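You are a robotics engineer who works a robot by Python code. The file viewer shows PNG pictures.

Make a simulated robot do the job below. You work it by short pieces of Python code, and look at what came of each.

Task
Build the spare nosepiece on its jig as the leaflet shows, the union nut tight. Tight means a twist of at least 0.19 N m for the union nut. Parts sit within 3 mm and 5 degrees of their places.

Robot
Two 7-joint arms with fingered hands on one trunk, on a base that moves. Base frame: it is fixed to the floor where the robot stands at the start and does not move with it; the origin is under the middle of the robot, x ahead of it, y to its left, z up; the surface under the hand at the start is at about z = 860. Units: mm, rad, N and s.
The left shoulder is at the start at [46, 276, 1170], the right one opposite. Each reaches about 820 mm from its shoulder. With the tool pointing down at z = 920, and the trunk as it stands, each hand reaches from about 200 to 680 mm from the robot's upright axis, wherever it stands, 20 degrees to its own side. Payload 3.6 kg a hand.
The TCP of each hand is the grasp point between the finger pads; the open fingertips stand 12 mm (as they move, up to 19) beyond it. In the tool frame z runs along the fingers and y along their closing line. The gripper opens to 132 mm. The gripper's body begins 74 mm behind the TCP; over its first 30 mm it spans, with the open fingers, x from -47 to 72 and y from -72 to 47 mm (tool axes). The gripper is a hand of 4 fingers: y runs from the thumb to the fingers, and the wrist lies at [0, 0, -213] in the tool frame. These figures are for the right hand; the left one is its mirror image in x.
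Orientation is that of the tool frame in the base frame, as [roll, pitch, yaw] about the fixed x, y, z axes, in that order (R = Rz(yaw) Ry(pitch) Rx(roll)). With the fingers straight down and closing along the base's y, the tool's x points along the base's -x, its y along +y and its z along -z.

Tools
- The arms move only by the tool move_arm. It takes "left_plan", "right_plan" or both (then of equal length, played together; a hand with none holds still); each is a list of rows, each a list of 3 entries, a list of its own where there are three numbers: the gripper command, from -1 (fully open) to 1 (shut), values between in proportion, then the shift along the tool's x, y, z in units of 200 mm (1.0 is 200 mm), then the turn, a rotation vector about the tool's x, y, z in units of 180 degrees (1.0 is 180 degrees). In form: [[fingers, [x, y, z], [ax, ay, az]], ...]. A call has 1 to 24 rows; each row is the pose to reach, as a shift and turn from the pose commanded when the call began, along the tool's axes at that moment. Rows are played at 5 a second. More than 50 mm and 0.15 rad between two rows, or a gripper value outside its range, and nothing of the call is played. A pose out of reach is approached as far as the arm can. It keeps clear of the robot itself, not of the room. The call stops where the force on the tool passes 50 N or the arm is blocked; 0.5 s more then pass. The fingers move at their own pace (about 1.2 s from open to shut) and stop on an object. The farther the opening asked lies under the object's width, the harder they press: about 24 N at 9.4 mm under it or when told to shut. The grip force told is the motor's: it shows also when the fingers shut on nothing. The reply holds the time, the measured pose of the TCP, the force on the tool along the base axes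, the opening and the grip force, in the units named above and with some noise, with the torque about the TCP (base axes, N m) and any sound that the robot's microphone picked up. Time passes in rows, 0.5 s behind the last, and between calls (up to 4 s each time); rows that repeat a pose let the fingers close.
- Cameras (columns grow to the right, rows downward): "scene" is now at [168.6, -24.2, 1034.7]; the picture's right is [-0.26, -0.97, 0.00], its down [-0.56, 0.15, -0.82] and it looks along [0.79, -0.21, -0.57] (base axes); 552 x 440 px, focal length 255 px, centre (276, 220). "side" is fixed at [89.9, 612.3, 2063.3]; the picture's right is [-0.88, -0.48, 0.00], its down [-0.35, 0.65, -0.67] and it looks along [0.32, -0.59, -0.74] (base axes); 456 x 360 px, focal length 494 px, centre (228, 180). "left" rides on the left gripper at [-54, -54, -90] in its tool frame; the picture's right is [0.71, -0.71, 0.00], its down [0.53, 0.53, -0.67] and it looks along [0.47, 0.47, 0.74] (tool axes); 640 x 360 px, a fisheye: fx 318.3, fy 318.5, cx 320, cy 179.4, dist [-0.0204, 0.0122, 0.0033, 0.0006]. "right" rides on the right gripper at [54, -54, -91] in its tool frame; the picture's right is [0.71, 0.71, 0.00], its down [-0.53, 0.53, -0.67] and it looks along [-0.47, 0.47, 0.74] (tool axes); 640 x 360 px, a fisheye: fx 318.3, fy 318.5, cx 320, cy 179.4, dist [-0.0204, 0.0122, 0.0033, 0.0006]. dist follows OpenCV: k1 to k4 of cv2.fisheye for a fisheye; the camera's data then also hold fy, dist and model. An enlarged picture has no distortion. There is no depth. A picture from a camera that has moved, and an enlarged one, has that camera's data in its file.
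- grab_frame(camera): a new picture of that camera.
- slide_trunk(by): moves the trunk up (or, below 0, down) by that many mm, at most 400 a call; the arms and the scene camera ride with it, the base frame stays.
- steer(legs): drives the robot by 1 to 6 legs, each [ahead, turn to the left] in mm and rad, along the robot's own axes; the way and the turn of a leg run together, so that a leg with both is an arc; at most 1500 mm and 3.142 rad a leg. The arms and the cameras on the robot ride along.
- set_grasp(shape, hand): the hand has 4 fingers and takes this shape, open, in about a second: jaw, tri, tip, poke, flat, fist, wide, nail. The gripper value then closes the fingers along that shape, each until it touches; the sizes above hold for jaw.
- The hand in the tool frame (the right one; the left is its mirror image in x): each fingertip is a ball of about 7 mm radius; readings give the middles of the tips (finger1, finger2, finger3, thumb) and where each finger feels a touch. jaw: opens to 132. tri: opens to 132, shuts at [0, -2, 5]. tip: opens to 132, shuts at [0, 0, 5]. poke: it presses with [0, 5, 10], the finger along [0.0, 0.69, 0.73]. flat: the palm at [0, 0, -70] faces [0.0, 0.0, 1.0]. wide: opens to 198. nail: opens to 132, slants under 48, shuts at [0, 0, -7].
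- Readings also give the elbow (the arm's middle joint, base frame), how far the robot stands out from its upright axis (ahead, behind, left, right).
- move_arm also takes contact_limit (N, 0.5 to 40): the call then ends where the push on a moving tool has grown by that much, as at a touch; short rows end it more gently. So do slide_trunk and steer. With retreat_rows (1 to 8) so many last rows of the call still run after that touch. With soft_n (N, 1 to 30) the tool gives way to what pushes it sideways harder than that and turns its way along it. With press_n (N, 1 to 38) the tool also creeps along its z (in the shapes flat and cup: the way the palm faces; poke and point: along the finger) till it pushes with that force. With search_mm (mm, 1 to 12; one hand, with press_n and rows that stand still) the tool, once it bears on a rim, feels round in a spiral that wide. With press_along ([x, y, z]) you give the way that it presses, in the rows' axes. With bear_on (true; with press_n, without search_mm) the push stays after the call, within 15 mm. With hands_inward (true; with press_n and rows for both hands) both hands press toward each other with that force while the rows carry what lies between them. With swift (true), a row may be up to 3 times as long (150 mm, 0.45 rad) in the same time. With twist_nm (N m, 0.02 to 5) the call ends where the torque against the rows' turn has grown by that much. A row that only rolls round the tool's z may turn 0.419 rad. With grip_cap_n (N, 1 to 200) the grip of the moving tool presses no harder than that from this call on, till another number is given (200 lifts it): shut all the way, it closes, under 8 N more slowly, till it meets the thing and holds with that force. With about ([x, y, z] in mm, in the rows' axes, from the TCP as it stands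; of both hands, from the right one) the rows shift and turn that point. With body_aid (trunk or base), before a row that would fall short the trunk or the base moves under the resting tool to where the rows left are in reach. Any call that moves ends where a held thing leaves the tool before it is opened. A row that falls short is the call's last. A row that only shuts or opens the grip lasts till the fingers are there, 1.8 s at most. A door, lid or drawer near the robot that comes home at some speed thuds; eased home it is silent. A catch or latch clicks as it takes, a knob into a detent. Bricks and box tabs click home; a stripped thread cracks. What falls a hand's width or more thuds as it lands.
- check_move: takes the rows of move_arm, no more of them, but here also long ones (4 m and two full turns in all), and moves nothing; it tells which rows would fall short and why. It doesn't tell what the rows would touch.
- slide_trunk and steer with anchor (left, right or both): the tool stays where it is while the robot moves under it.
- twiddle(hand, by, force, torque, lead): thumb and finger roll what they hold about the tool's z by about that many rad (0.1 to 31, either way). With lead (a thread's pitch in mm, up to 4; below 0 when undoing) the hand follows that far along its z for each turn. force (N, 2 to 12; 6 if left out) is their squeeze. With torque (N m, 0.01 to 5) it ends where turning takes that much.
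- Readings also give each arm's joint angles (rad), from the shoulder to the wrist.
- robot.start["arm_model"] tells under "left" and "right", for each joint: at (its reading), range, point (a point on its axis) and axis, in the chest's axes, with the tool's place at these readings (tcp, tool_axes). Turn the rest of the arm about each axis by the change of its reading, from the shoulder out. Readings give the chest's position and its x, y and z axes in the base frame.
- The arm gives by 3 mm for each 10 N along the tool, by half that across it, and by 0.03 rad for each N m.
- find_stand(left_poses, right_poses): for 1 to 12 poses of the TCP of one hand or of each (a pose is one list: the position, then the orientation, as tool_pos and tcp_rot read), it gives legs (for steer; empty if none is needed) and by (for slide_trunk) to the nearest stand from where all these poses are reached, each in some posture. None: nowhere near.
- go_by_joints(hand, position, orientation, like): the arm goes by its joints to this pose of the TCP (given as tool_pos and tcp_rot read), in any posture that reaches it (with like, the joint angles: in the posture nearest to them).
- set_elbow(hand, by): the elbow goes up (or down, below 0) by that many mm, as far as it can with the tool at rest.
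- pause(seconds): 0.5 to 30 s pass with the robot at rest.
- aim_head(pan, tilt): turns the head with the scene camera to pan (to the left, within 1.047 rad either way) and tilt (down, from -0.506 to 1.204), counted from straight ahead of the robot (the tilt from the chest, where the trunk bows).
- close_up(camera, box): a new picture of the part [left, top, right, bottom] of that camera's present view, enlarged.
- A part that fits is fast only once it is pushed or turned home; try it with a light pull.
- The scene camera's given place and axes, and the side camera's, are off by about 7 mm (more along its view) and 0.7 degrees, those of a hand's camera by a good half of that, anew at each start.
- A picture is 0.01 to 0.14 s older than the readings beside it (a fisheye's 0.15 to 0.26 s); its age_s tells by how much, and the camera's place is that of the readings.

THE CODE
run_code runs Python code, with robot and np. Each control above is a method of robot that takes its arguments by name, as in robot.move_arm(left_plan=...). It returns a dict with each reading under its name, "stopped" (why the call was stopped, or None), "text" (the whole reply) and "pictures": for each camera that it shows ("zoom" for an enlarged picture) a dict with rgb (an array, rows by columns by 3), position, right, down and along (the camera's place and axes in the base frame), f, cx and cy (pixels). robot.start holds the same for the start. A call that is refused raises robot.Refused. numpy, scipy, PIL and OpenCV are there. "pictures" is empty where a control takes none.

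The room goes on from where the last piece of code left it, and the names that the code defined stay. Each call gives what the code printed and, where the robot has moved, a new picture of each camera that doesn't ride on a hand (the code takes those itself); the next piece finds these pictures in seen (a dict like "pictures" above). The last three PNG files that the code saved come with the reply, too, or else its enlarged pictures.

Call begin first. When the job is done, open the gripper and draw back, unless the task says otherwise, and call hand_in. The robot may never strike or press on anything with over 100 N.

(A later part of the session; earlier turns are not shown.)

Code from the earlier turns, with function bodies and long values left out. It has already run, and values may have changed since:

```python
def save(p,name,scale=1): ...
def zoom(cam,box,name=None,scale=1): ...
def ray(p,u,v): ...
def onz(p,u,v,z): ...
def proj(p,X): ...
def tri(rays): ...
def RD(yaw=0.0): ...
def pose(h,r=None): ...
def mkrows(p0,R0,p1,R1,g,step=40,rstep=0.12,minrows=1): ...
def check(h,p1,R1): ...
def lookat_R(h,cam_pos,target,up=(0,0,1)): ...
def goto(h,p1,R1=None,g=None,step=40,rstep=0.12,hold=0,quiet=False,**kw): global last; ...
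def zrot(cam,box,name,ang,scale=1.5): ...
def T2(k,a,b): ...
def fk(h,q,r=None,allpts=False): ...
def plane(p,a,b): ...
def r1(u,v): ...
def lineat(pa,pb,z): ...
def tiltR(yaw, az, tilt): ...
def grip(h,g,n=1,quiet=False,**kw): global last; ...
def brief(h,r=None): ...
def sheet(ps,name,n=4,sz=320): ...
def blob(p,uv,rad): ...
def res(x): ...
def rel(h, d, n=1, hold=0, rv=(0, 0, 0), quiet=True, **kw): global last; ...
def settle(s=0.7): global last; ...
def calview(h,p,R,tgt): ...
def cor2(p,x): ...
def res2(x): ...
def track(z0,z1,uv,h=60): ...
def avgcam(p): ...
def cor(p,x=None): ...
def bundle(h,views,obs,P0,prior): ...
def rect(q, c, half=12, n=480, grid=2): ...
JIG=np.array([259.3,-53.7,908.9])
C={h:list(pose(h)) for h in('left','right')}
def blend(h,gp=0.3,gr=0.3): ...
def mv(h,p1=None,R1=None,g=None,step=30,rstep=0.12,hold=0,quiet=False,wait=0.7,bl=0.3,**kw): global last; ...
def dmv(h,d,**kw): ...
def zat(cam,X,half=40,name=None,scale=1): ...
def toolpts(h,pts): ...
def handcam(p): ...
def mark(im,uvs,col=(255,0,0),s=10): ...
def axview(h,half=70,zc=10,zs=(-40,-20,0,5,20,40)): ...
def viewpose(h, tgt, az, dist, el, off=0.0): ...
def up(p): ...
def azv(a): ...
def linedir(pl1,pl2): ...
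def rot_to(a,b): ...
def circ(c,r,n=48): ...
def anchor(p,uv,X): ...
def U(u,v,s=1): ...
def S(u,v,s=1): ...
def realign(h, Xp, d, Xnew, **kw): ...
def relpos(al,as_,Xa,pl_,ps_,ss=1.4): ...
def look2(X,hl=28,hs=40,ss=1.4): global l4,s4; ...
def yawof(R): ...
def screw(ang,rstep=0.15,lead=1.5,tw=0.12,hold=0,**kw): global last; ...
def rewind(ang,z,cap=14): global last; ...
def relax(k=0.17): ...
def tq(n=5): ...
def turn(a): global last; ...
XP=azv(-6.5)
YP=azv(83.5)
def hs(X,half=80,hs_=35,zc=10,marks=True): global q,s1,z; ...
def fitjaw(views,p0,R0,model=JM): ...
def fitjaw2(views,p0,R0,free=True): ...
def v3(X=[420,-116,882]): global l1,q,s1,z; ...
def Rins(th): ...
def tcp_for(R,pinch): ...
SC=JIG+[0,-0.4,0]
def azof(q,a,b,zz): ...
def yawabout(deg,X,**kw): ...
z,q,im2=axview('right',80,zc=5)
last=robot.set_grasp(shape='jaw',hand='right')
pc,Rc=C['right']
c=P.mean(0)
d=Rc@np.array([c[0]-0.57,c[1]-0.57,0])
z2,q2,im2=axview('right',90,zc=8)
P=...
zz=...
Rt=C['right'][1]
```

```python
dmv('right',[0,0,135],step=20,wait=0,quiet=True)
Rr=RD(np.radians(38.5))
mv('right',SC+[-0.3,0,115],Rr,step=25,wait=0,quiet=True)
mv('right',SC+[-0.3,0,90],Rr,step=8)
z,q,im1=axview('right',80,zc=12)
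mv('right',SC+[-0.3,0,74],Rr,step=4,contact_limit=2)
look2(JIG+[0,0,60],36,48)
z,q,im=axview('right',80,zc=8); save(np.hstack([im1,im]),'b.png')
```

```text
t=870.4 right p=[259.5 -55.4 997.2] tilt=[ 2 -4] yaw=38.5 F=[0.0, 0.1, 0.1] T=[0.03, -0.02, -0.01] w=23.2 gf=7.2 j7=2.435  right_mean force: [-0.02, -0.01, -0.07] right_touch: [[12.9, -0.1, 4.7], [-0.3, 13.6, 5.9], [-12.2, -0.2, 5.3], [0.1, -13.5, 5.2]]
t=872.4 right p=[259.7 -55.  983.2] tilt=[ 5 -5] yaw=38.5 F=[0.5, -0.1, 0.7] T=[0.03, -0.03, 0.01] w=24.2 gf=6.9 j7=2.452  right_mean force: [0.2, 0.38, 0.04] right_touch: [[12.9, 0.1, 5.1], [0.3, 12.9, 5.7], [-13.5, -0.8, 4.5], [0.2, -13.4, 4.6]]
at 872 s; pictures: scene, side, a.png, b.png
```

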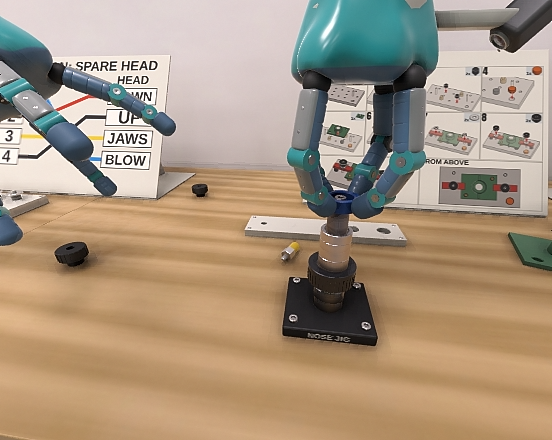

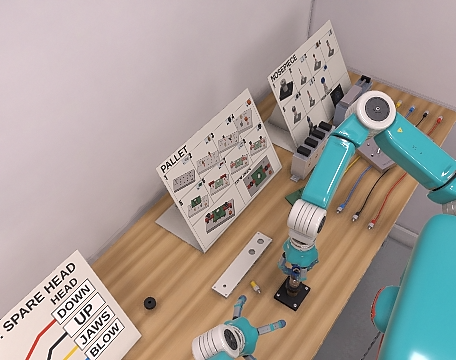

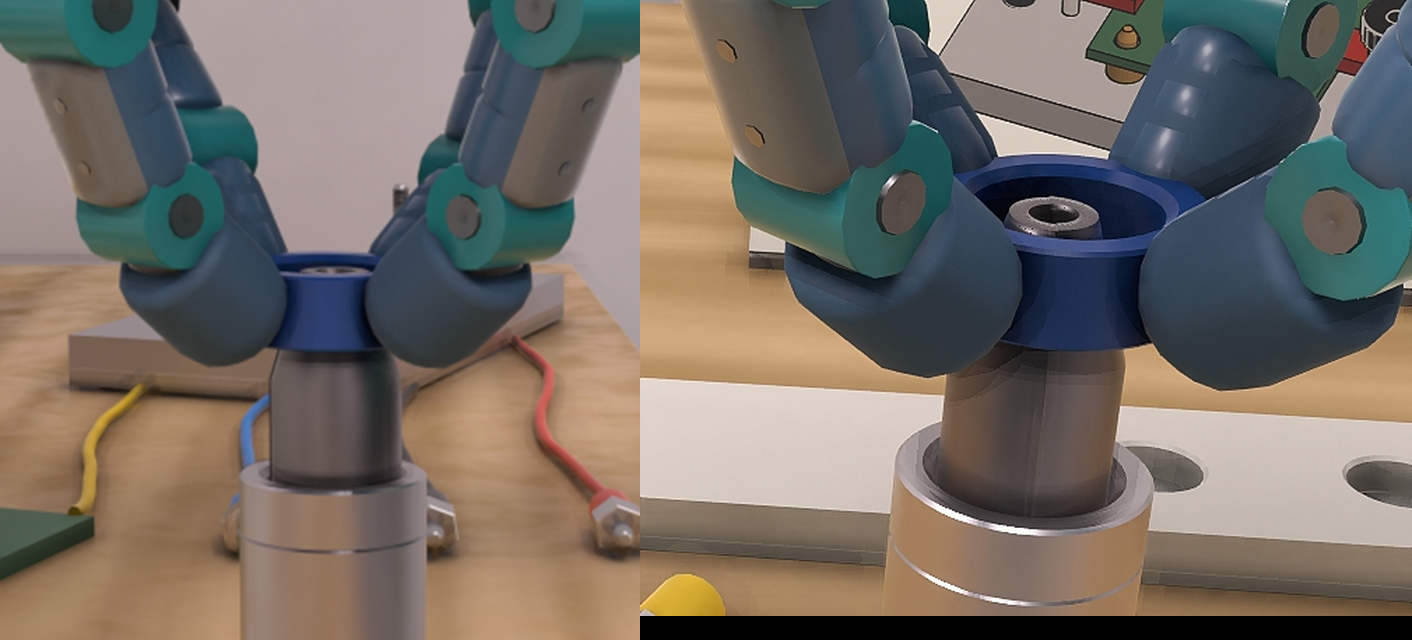

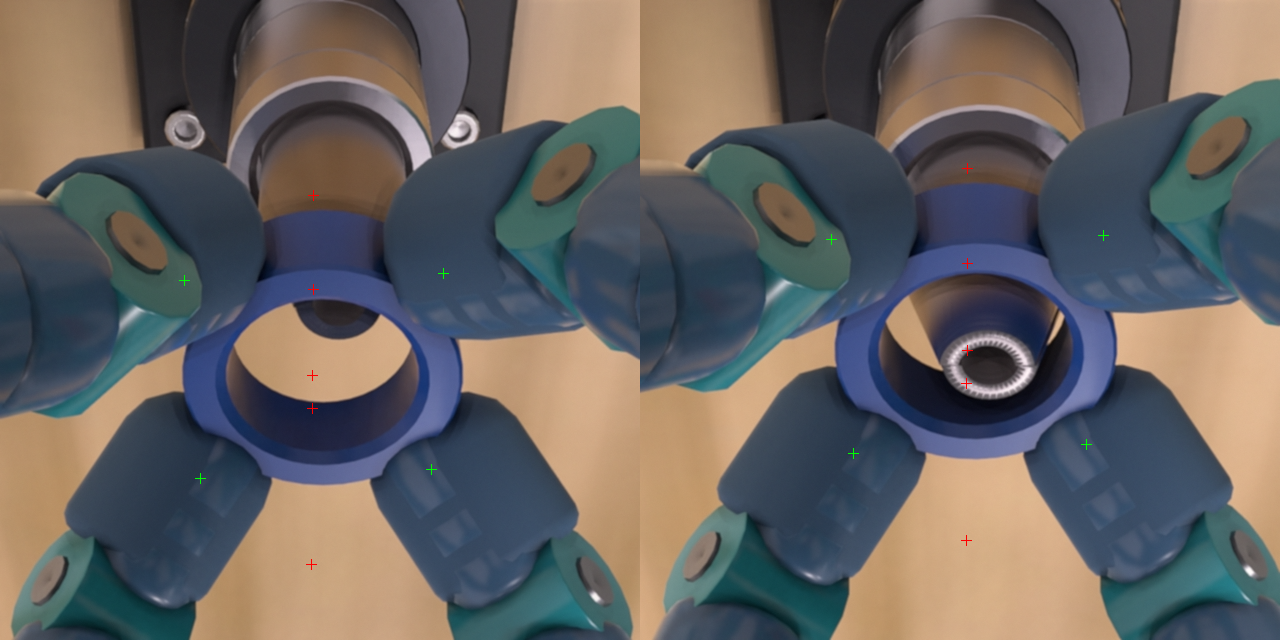

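```python
dmv('right',-1.1*XP+1.6*YP,wait=0,quiet=True)
dmv('right',[0,0,-8],step=2,contact_limit=2,bl=0)
look2(JIG+[0,0,56],36,48); import shutil; shutil.copy('a.png','b.png')
pc=C['right'][0]
mv('right',[pc[0],pc[1],962.5],step=1,contact_limit=2.0,bl=0)
look2(JIG+[0,0,52],36,48)
```

```text
t=875.1 right p=[258.5 -53.6 974.2] tilt=[ 5 -5] yaw=38.5 F=[-0.2, -0.6, 0.8] T=[0.01, -0.03, 0.01] w=24.0 gf=7.2 j7=2.463  right_mean force: [0.18, -0.08, 0.2] right_touch: [[13.3, -0.3, 4.3], [-0.3, 12.6, 4.9], [-12.5, 0.0, 5.0], [-0.8, -12.7, 4.8]]
t=878.3 right p=[258.2 -53.5 964.1] tilt=[ 5 -5] yaw=38.5 F=[0.8, 0.0, 2.0] T=[-0.02, 0.01, 0.0] w=24.1 gf=6.8 j7=2.477 stopped in row 13 (right hand): the force on the tool changed by as much as was asked; the commanded pose now  right_touch: [[12.3, -0.4, 5.0], [0.1, 13.0, 4.9], [-12.5, -0.2, 5.2], [0.7, -12.7, 4.9]] heard: snap
t=879.0 right p=[258.2 -53.5 964.1] tilt=[ 5 -5] yaw=38.5 F=[-0.1, -1.1, 3.0] T=[-0.01, -0.01, 0.05] w=24.0 gf=6.5 j7=2.477  right_mean force: [0.63, -0.49, 2.86] right_touch: [[13.5, -0.4, 5.0], [-0.3, 12.6, 5.4], [-12.7, -0.5, 4.7], [0.6, -13.1, 5.2]]
at 879 s; pictures: scene, side, b.png, a.png
```

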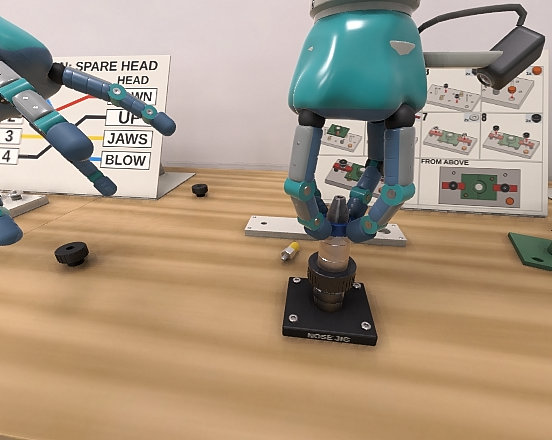

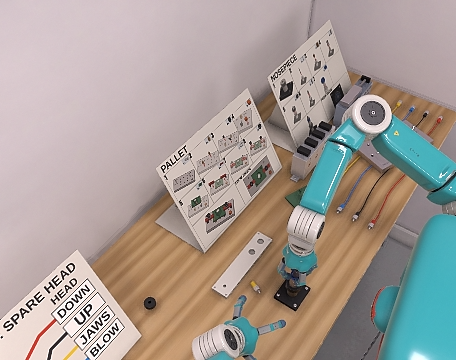

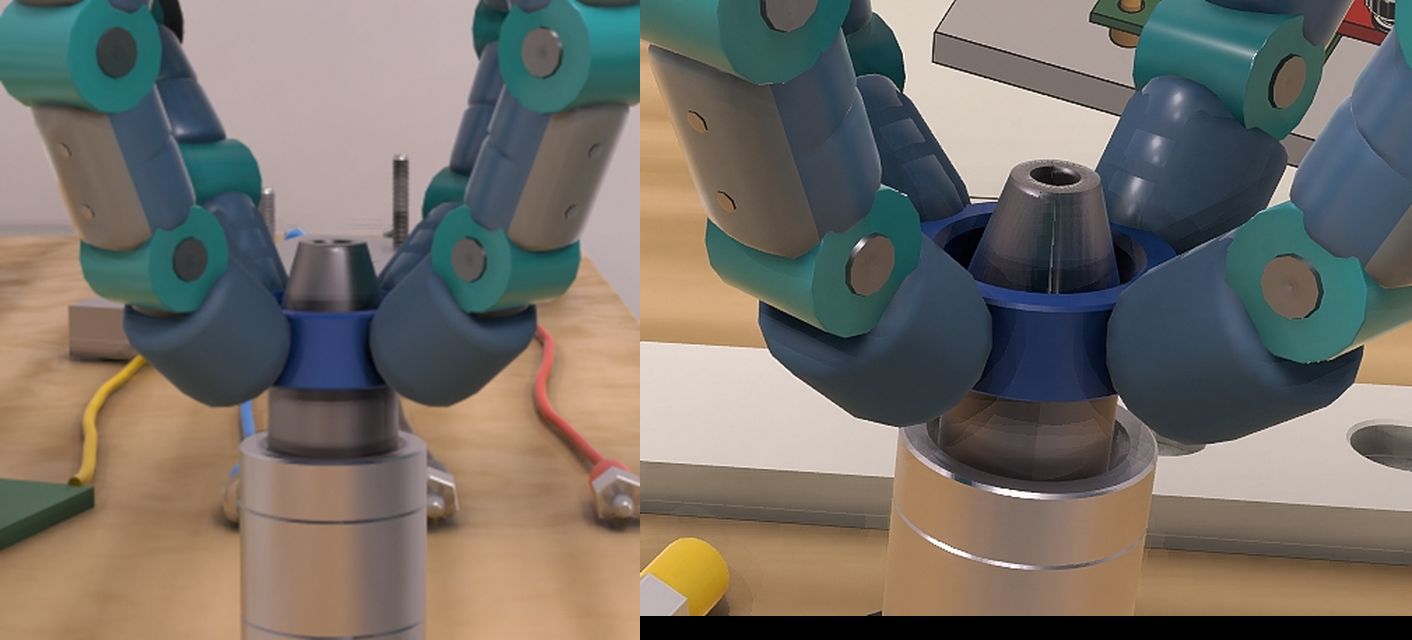

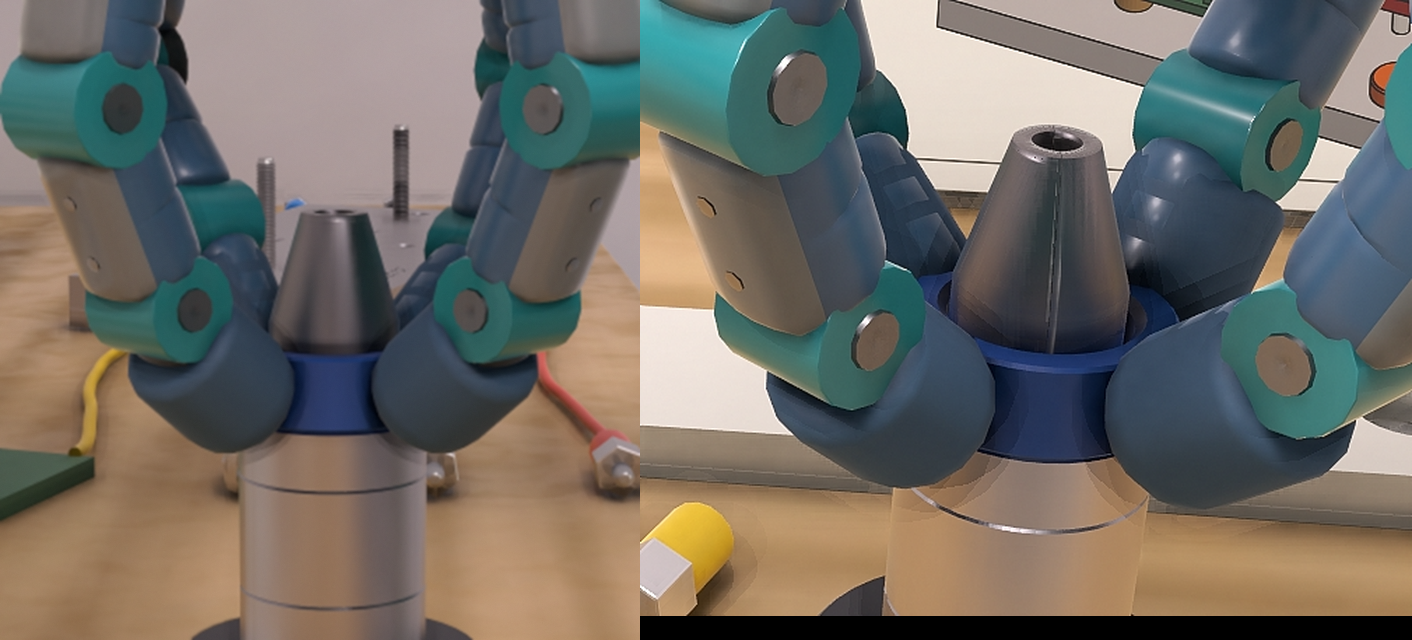

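```python
z0=C['right'][0][2]
for k in range(6):
    dmv('right',[0,0,0.35],wait=0.6,bl=0)
    if last['right_mean force'][2]<-1.5: break
look2(JIG+[0,0,52],36,48); shutil.copy('a.png','b.png')
pc=C['right'][0]
mv('right',[pc[0],pc[1],z0],step=0.4,wait=0.6,bl=0)
mv('right',g=0.3,hold=3,bl=0)
dmv('right',[0,0,60],step=10)
look2(JIG+[0,0,45],50,62)
```

```text
t=880.3 right p=[258.2 -53.5 964.1] tilt=[ 5 -5] yaw=38.5 F=[1.1, -0.4, 2.4] T=[-0.05, 0.01, -0.01] w=24.0 gf=7.1 j7=2.477  right_mean force: [0.66, -0.48, 2.58] right_touch: [[12.5, 0.2, 4.7], [-0.3, 13.0, 5.1], [-12.3, -0.5, 5.3], [0.6, -12.8, 4.6]]
t=881.6 right p=[258.2 -53.5 964.1] tilt=[ 5 -5] yaw=38.5 F=[0.0, 0.1, 2.5] T=[0.0, 0.0, -0.03] w=24.3 gf=7.3 j7=2.477  right_mean force: [0.83, -0.62, 2.7] right_touch: [[12.7, -0.4, 4.5], [-0.2, 13.1, 5.4], [-13.4, -0.4, 4.9], [-0.2, -13.3, 4.4]]
t=882.9 right p=[258.1 -53.5 964.4] tilt=[ 5 -5] yaw=38.5 F=[0.5, -0.1, 0.7] T=[0.0, 0.01, 0.01] w=24.2 gf=7.4 j7=2.475  right_mean force: [0.48, -0.43, 0.69] right_touch: [[12.6, -0.7, 4.9], [-0.4, 13.3, 4.7], [-13.5, 0.3, 4.4], [-0.5, -12.9, 5.6]]
t=884.2 right p=[257.9 -53.4 964.6] tilt=[ 5 -5] yaw=38.5 F=[0.0, 0.0, -0.3] T=[-0.01, 0.03, -0.01] w=24.0 gf=7.1 j7=2.477  right_mean force: [-0.26, -0.09, -0.19] right_touch: [[12.5, -0.2, 4.6], [0.1, 13.0, 5.1], [-12.9, -0.3, 4.6], [-0.7, -12.7, 5.0]]
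t=885.6 right p=[258.  -53.4 964.5] tilt=[ 5 -5] yaw=38.5 F=[-0.7, 0.6, -1.5] T=[-0.01, 0.01, 0.02] w=24.2 gf=6.8 j7=2.477  right_mean force: [0.07, -0.15, -0.41] right_touch: [[12.9, -0.5, 5.7], [0.1, 13.4, 4.9], [-13.5, 0.4, 5.2], [-0.5, -12.5, 5.1]]
t=886.9 right p=[259.3 -53.1 965.5] tilt=[ 5 -5] yaw=38.5 F=[0.1, -0.3, -2.1] T=[0.01, 0.01, 0.02] w=23.8 gf=6.9 j7=2.475  right_mean force: [0.63, -0.26, -1.89] right_touch: [[12.7, -0.5, 5.1], [0.1, 13.0, 4.9], [-12.6, 1.0, 5.4], [-0.5, -13.7, 5.3]]
t=889.2 right p=[258.2 -54.  963.9] tilt=[ 5 -5] yaw=38.5 F=[0.1, -0.6, 1.9] T=[0.02, -0.04, 0.0] w=24.5 gf=7.7 j7=2.477  right_mean force: [0.4, -0.75, 2.06] right_touch: [[13.4, 0.7, 4.7], [-0.6, 13.2, 5.2], [-12.9, -0.2, 4.9], [-0.6, -14.1, 5.1]]
t=891.6 right p=[258.3 -53.5 962. ] tilt=[ 5 -5] yaw=38.5 F=[0.2, 0.3, 0.5] T=[0.0, 0.03, 0.03] w=46.5 gf=0.0 j7=2.478  right_mean force: [0.08, -0.15, 0.25]
t=893.9 right p=[ 258.   -54.6 1022.1] tilt=[ 5 -5] yaw=38.5 F=[0.4, 0.8, -0.2] T=[-0.02, 0.0, 0.01] w=46.5 gf=0.1 j7=2.417  right_mean force: [-0.02, 0.3, -0.1]
at 894 s; pictures: scene, side, b.png, a.png
```

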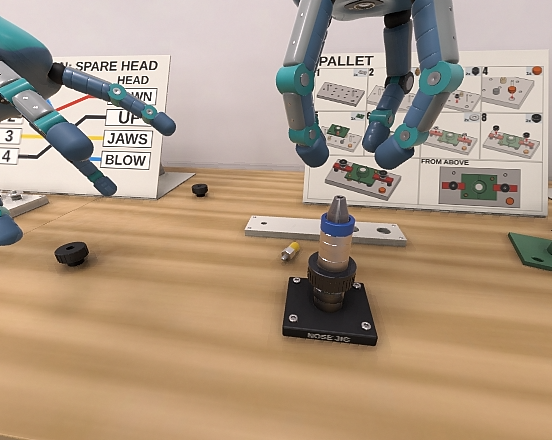

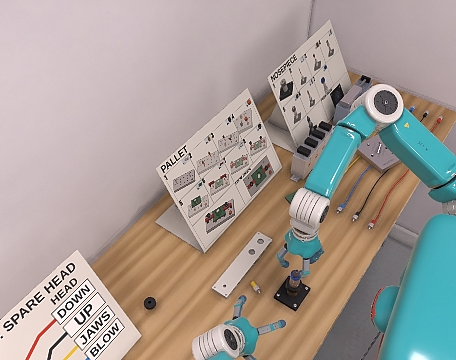

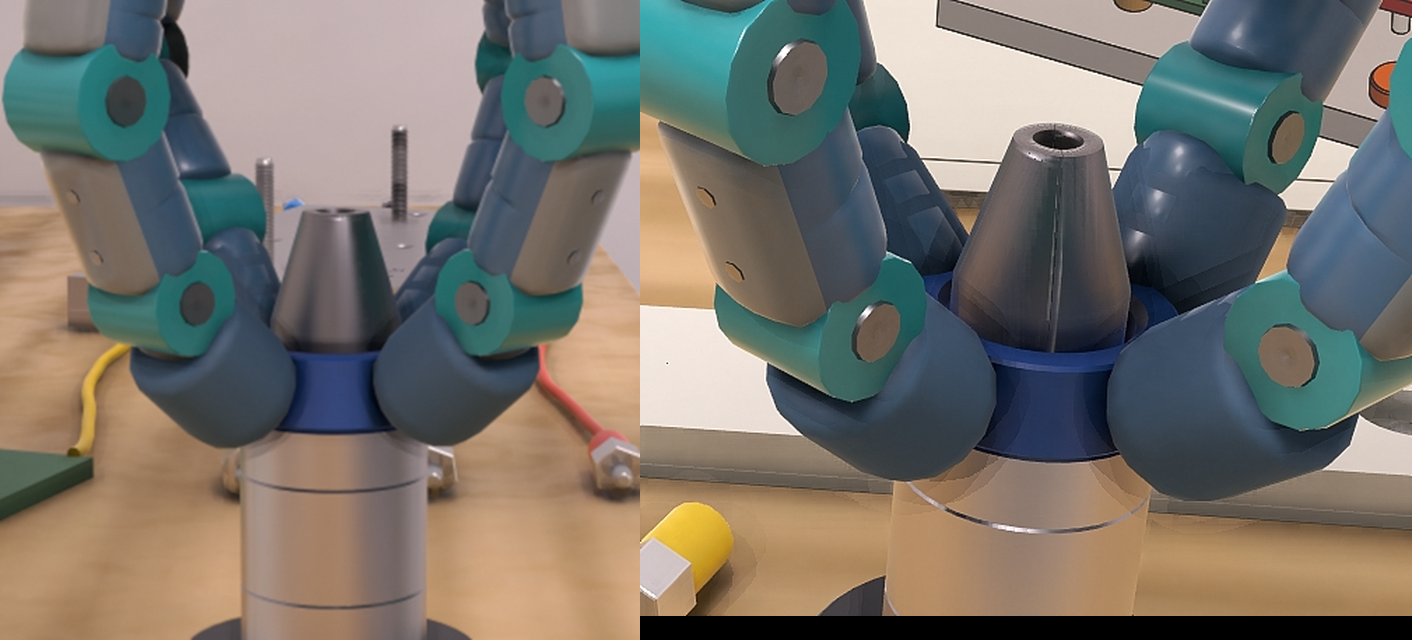

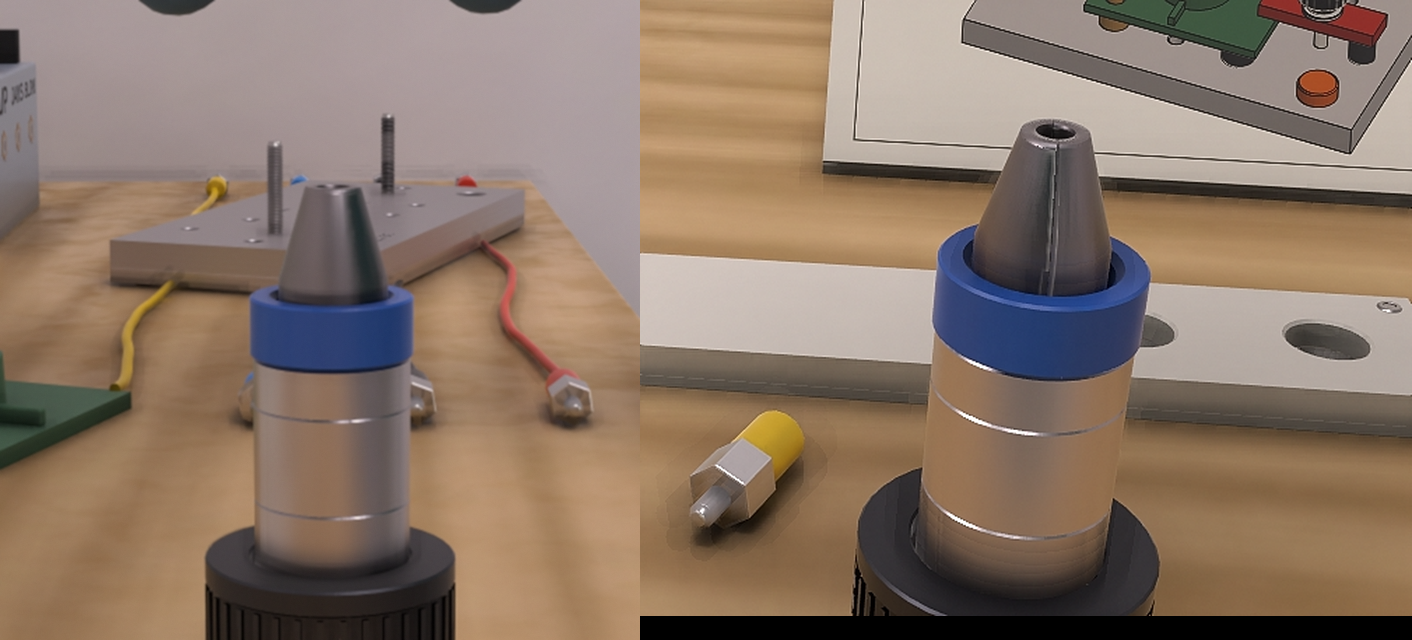

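```python
import os,glob
print(sorted(glob.glob('*.png')))
R=RD(np.radians(128.5)); X=JIG+[0,0,65]
mv('right',X-R@np.array([18,-18,50.]),R,g=-1,step=15)
za=cor(zat('right',X,40)); save(za,'b.png')
look2(JIG+[0,0,15],75,85)
```

```text
['a.png', 'b.png', 'c.png']
t=897.8 right p=[ 235.1  -50.6 1023.9] tilt=[-2  2] yaw=128.7 F=[-0.2, 1.2, -0.4] T=[-0.01, -0.01, 0.02] w=132.0 gf=0.1 j7=0.981  right_mean force: [0.19, 0.11, -0.13]
at 898 s; pictures: scene, side, b.png, a.png
```

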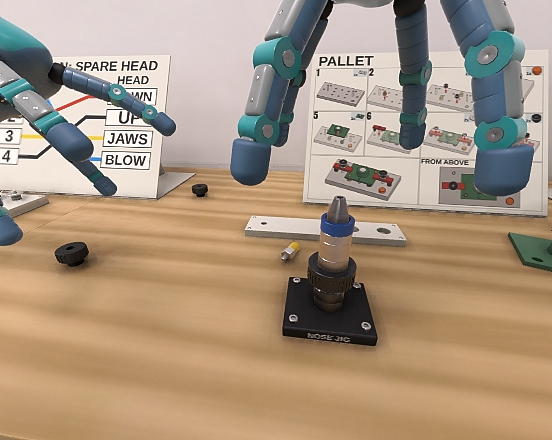

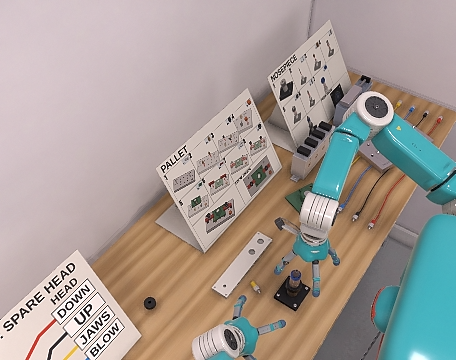

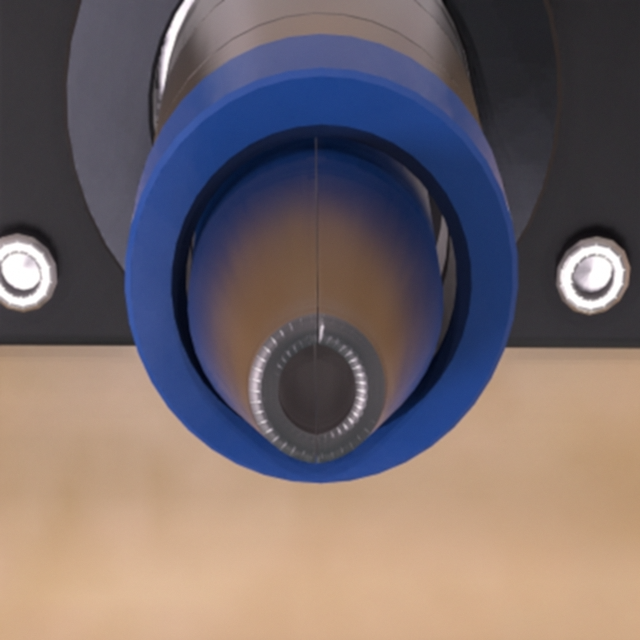

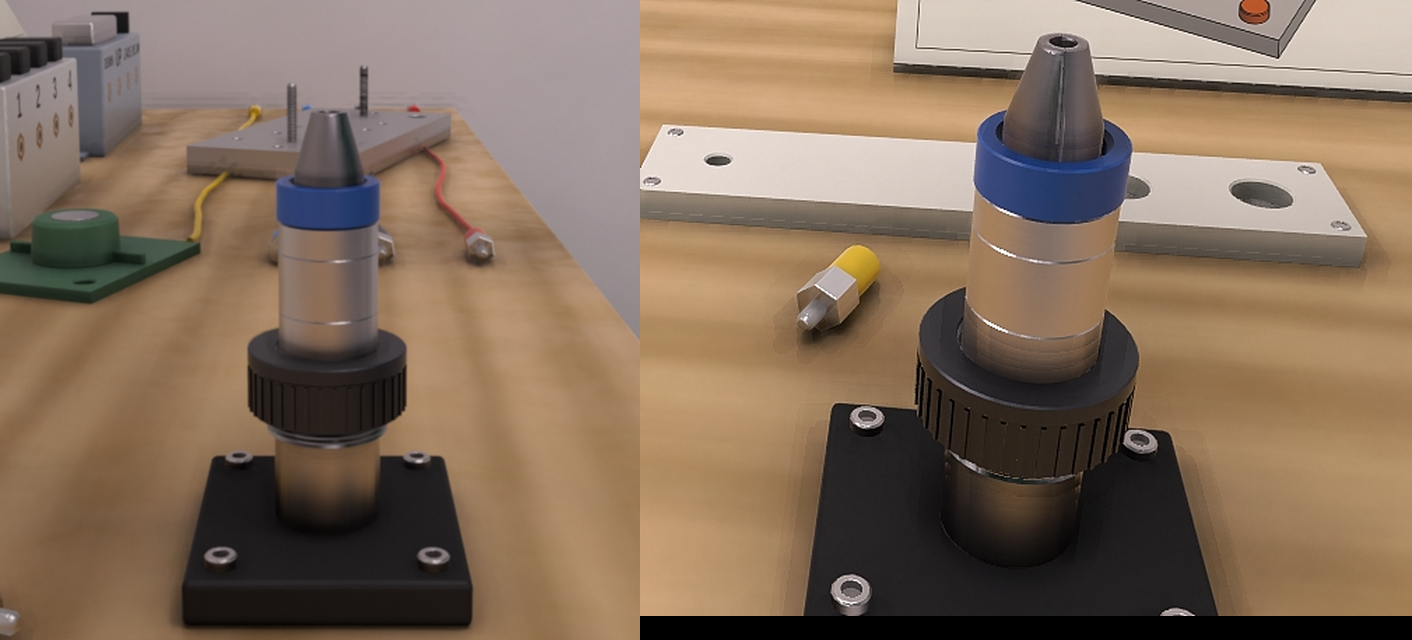

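```python
dmv('right',[0,0,110],step=20,wait=0,quiet=True)
mv('right',[260,-200,1180],RD(np.radians(90)),step=25)
dmv('left',[0,30,90],step=20)
last=robot.aim_head(pan=-0.8,tilt=0.15)
settle(0.7)
f=robot.grab_frame(camera='scene')['pictures']['scene']; save(f,'a.png',1.5)
```

```text
t=901.9 right p=[ 260.9 -201.6 1180.2] tilt=[-3  5] yaw=90.0 F=[0.4, 0.1, 0.0] T=[-0.01, -0.02, -0.01] w=132.0 gf=0.1 j7=1.22  right_mean force: [-0.11, 0.17, 0.16]
t=903.9 left p=[ 283.1  182.4 1082.4] tilt=[ -70 -621] yaw=121.6 F=[-0.5, -0.6, 1.3] T=[0.01, 0.01, 0.04] w=131.7 gf=0.0 j7=1.353  left_mean force: [-0.05, 0.16, -0.31]
at 906 s; pictures: scene, side, a.png
```

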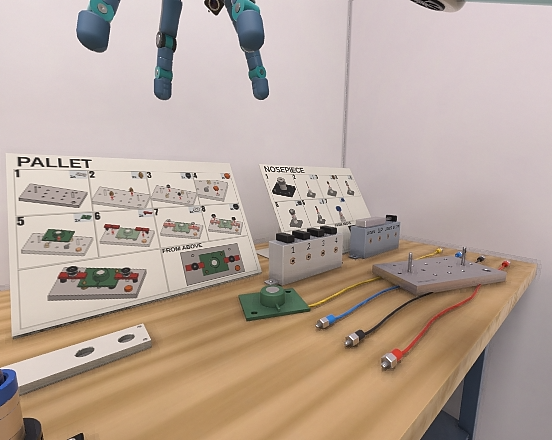

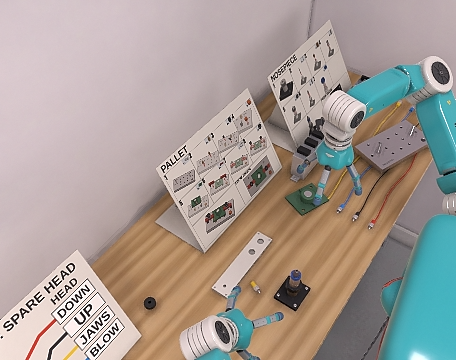

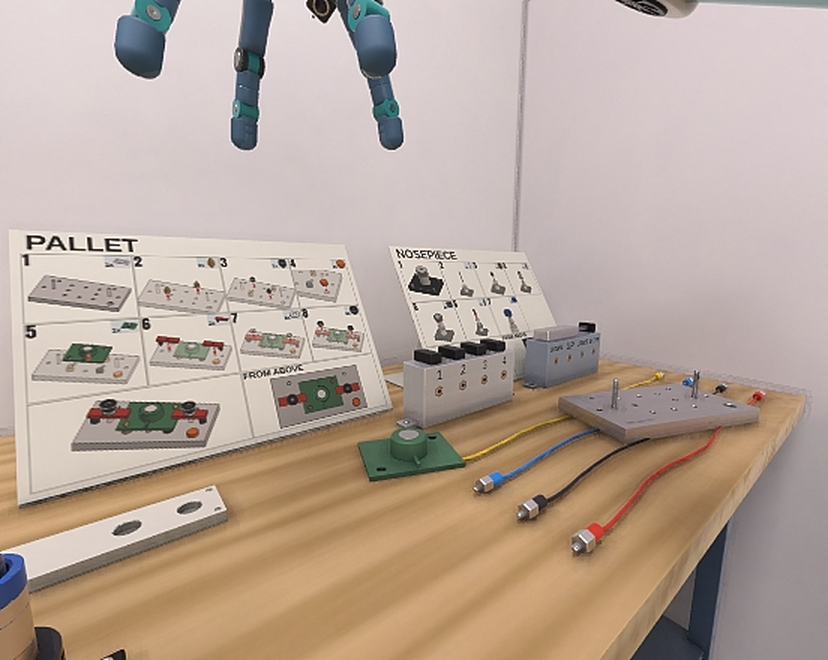

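```python
a=zoom('scene',[262,160,362,240]); b=zoom('side',[262,40,352,150])
print(a['rgb'].shape,b['rgb'].shape)
sheet([a,b],'a.png',2,800)
```

```text
(440, 552, 3) (360, 456, 3)
at 906 s; pictures: a.png
```

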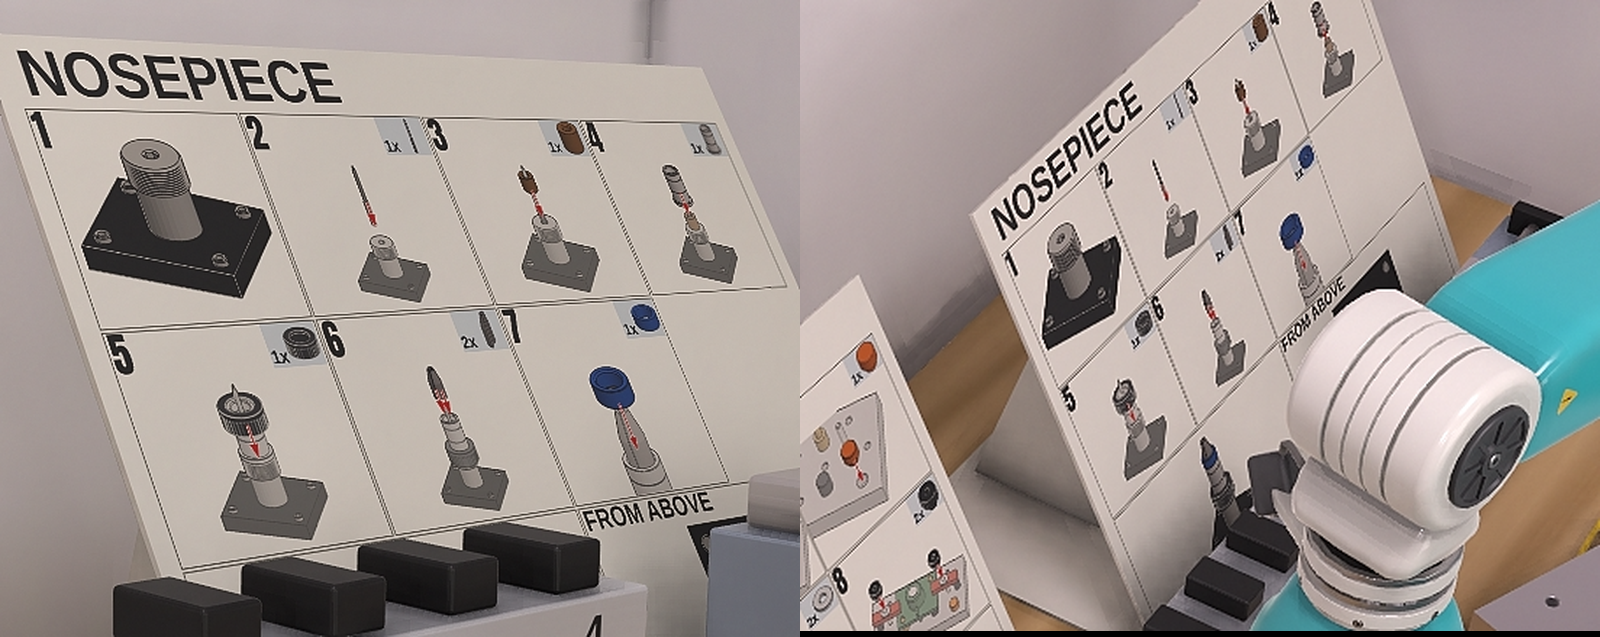

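```python
last=robot.aim_head(pan=0,tilt=0.45)
settle(3.0); brief('right'); brief('left')
zat('scene',JIG+[0,0,20],95,'a.png',1.5)
```

```text
t=910.7 right p=[ 260.9 -201.5 1180.3] tilt=[-3  5] yaw=90.0 F=[0.2, 0.5, 0.5] T=[-0.08, -0.02, 0.02] w=132.0 gf=0.1 j7=1.22  right_mean force: [0.09, 0.14, -0.04]
t=910.7 left p=[ 283.4  182.4 1081.4] tilt=[ -70 -621] yaw=121.6 F=[0.1, 0.3, 0.1] T=[0.0, -0.03, -0.02] w=131.7 gf=0.1 j7=1.354  left_mean force: [-0.03, 0.1, -0.03]
at 911 s; pictures: scene, side, a.png
```

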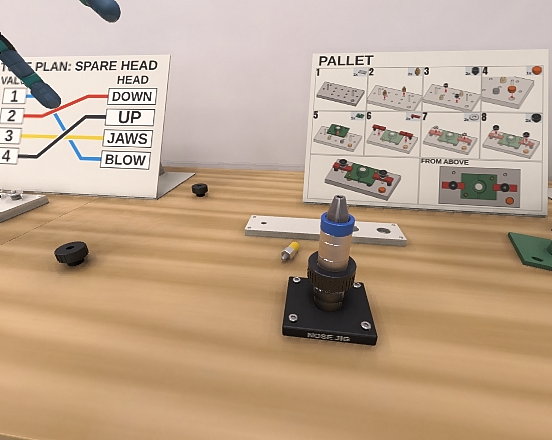

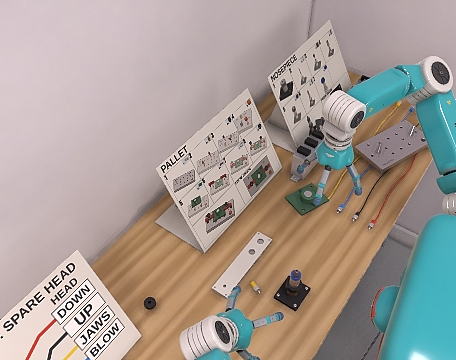

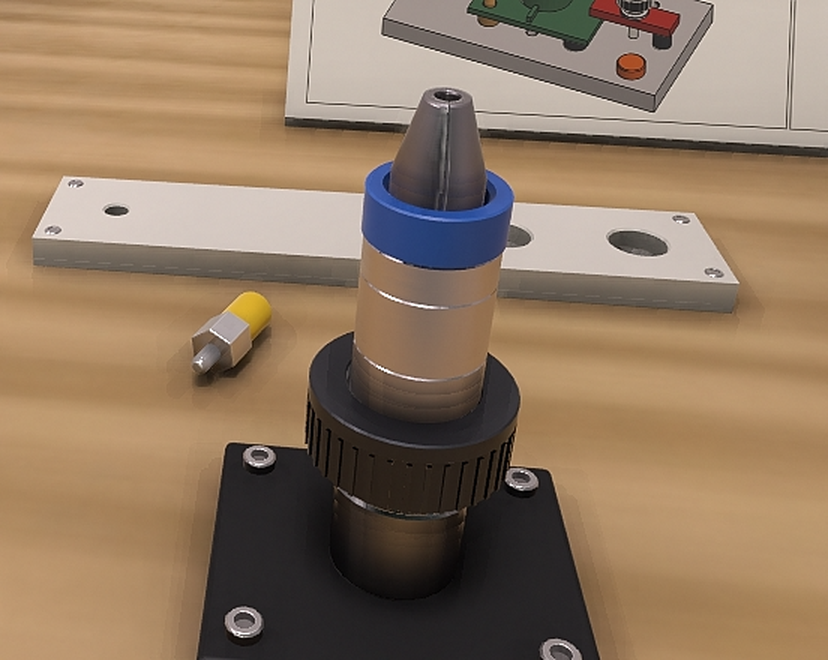

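Request:
hand_in()

```text
Handed in.
```

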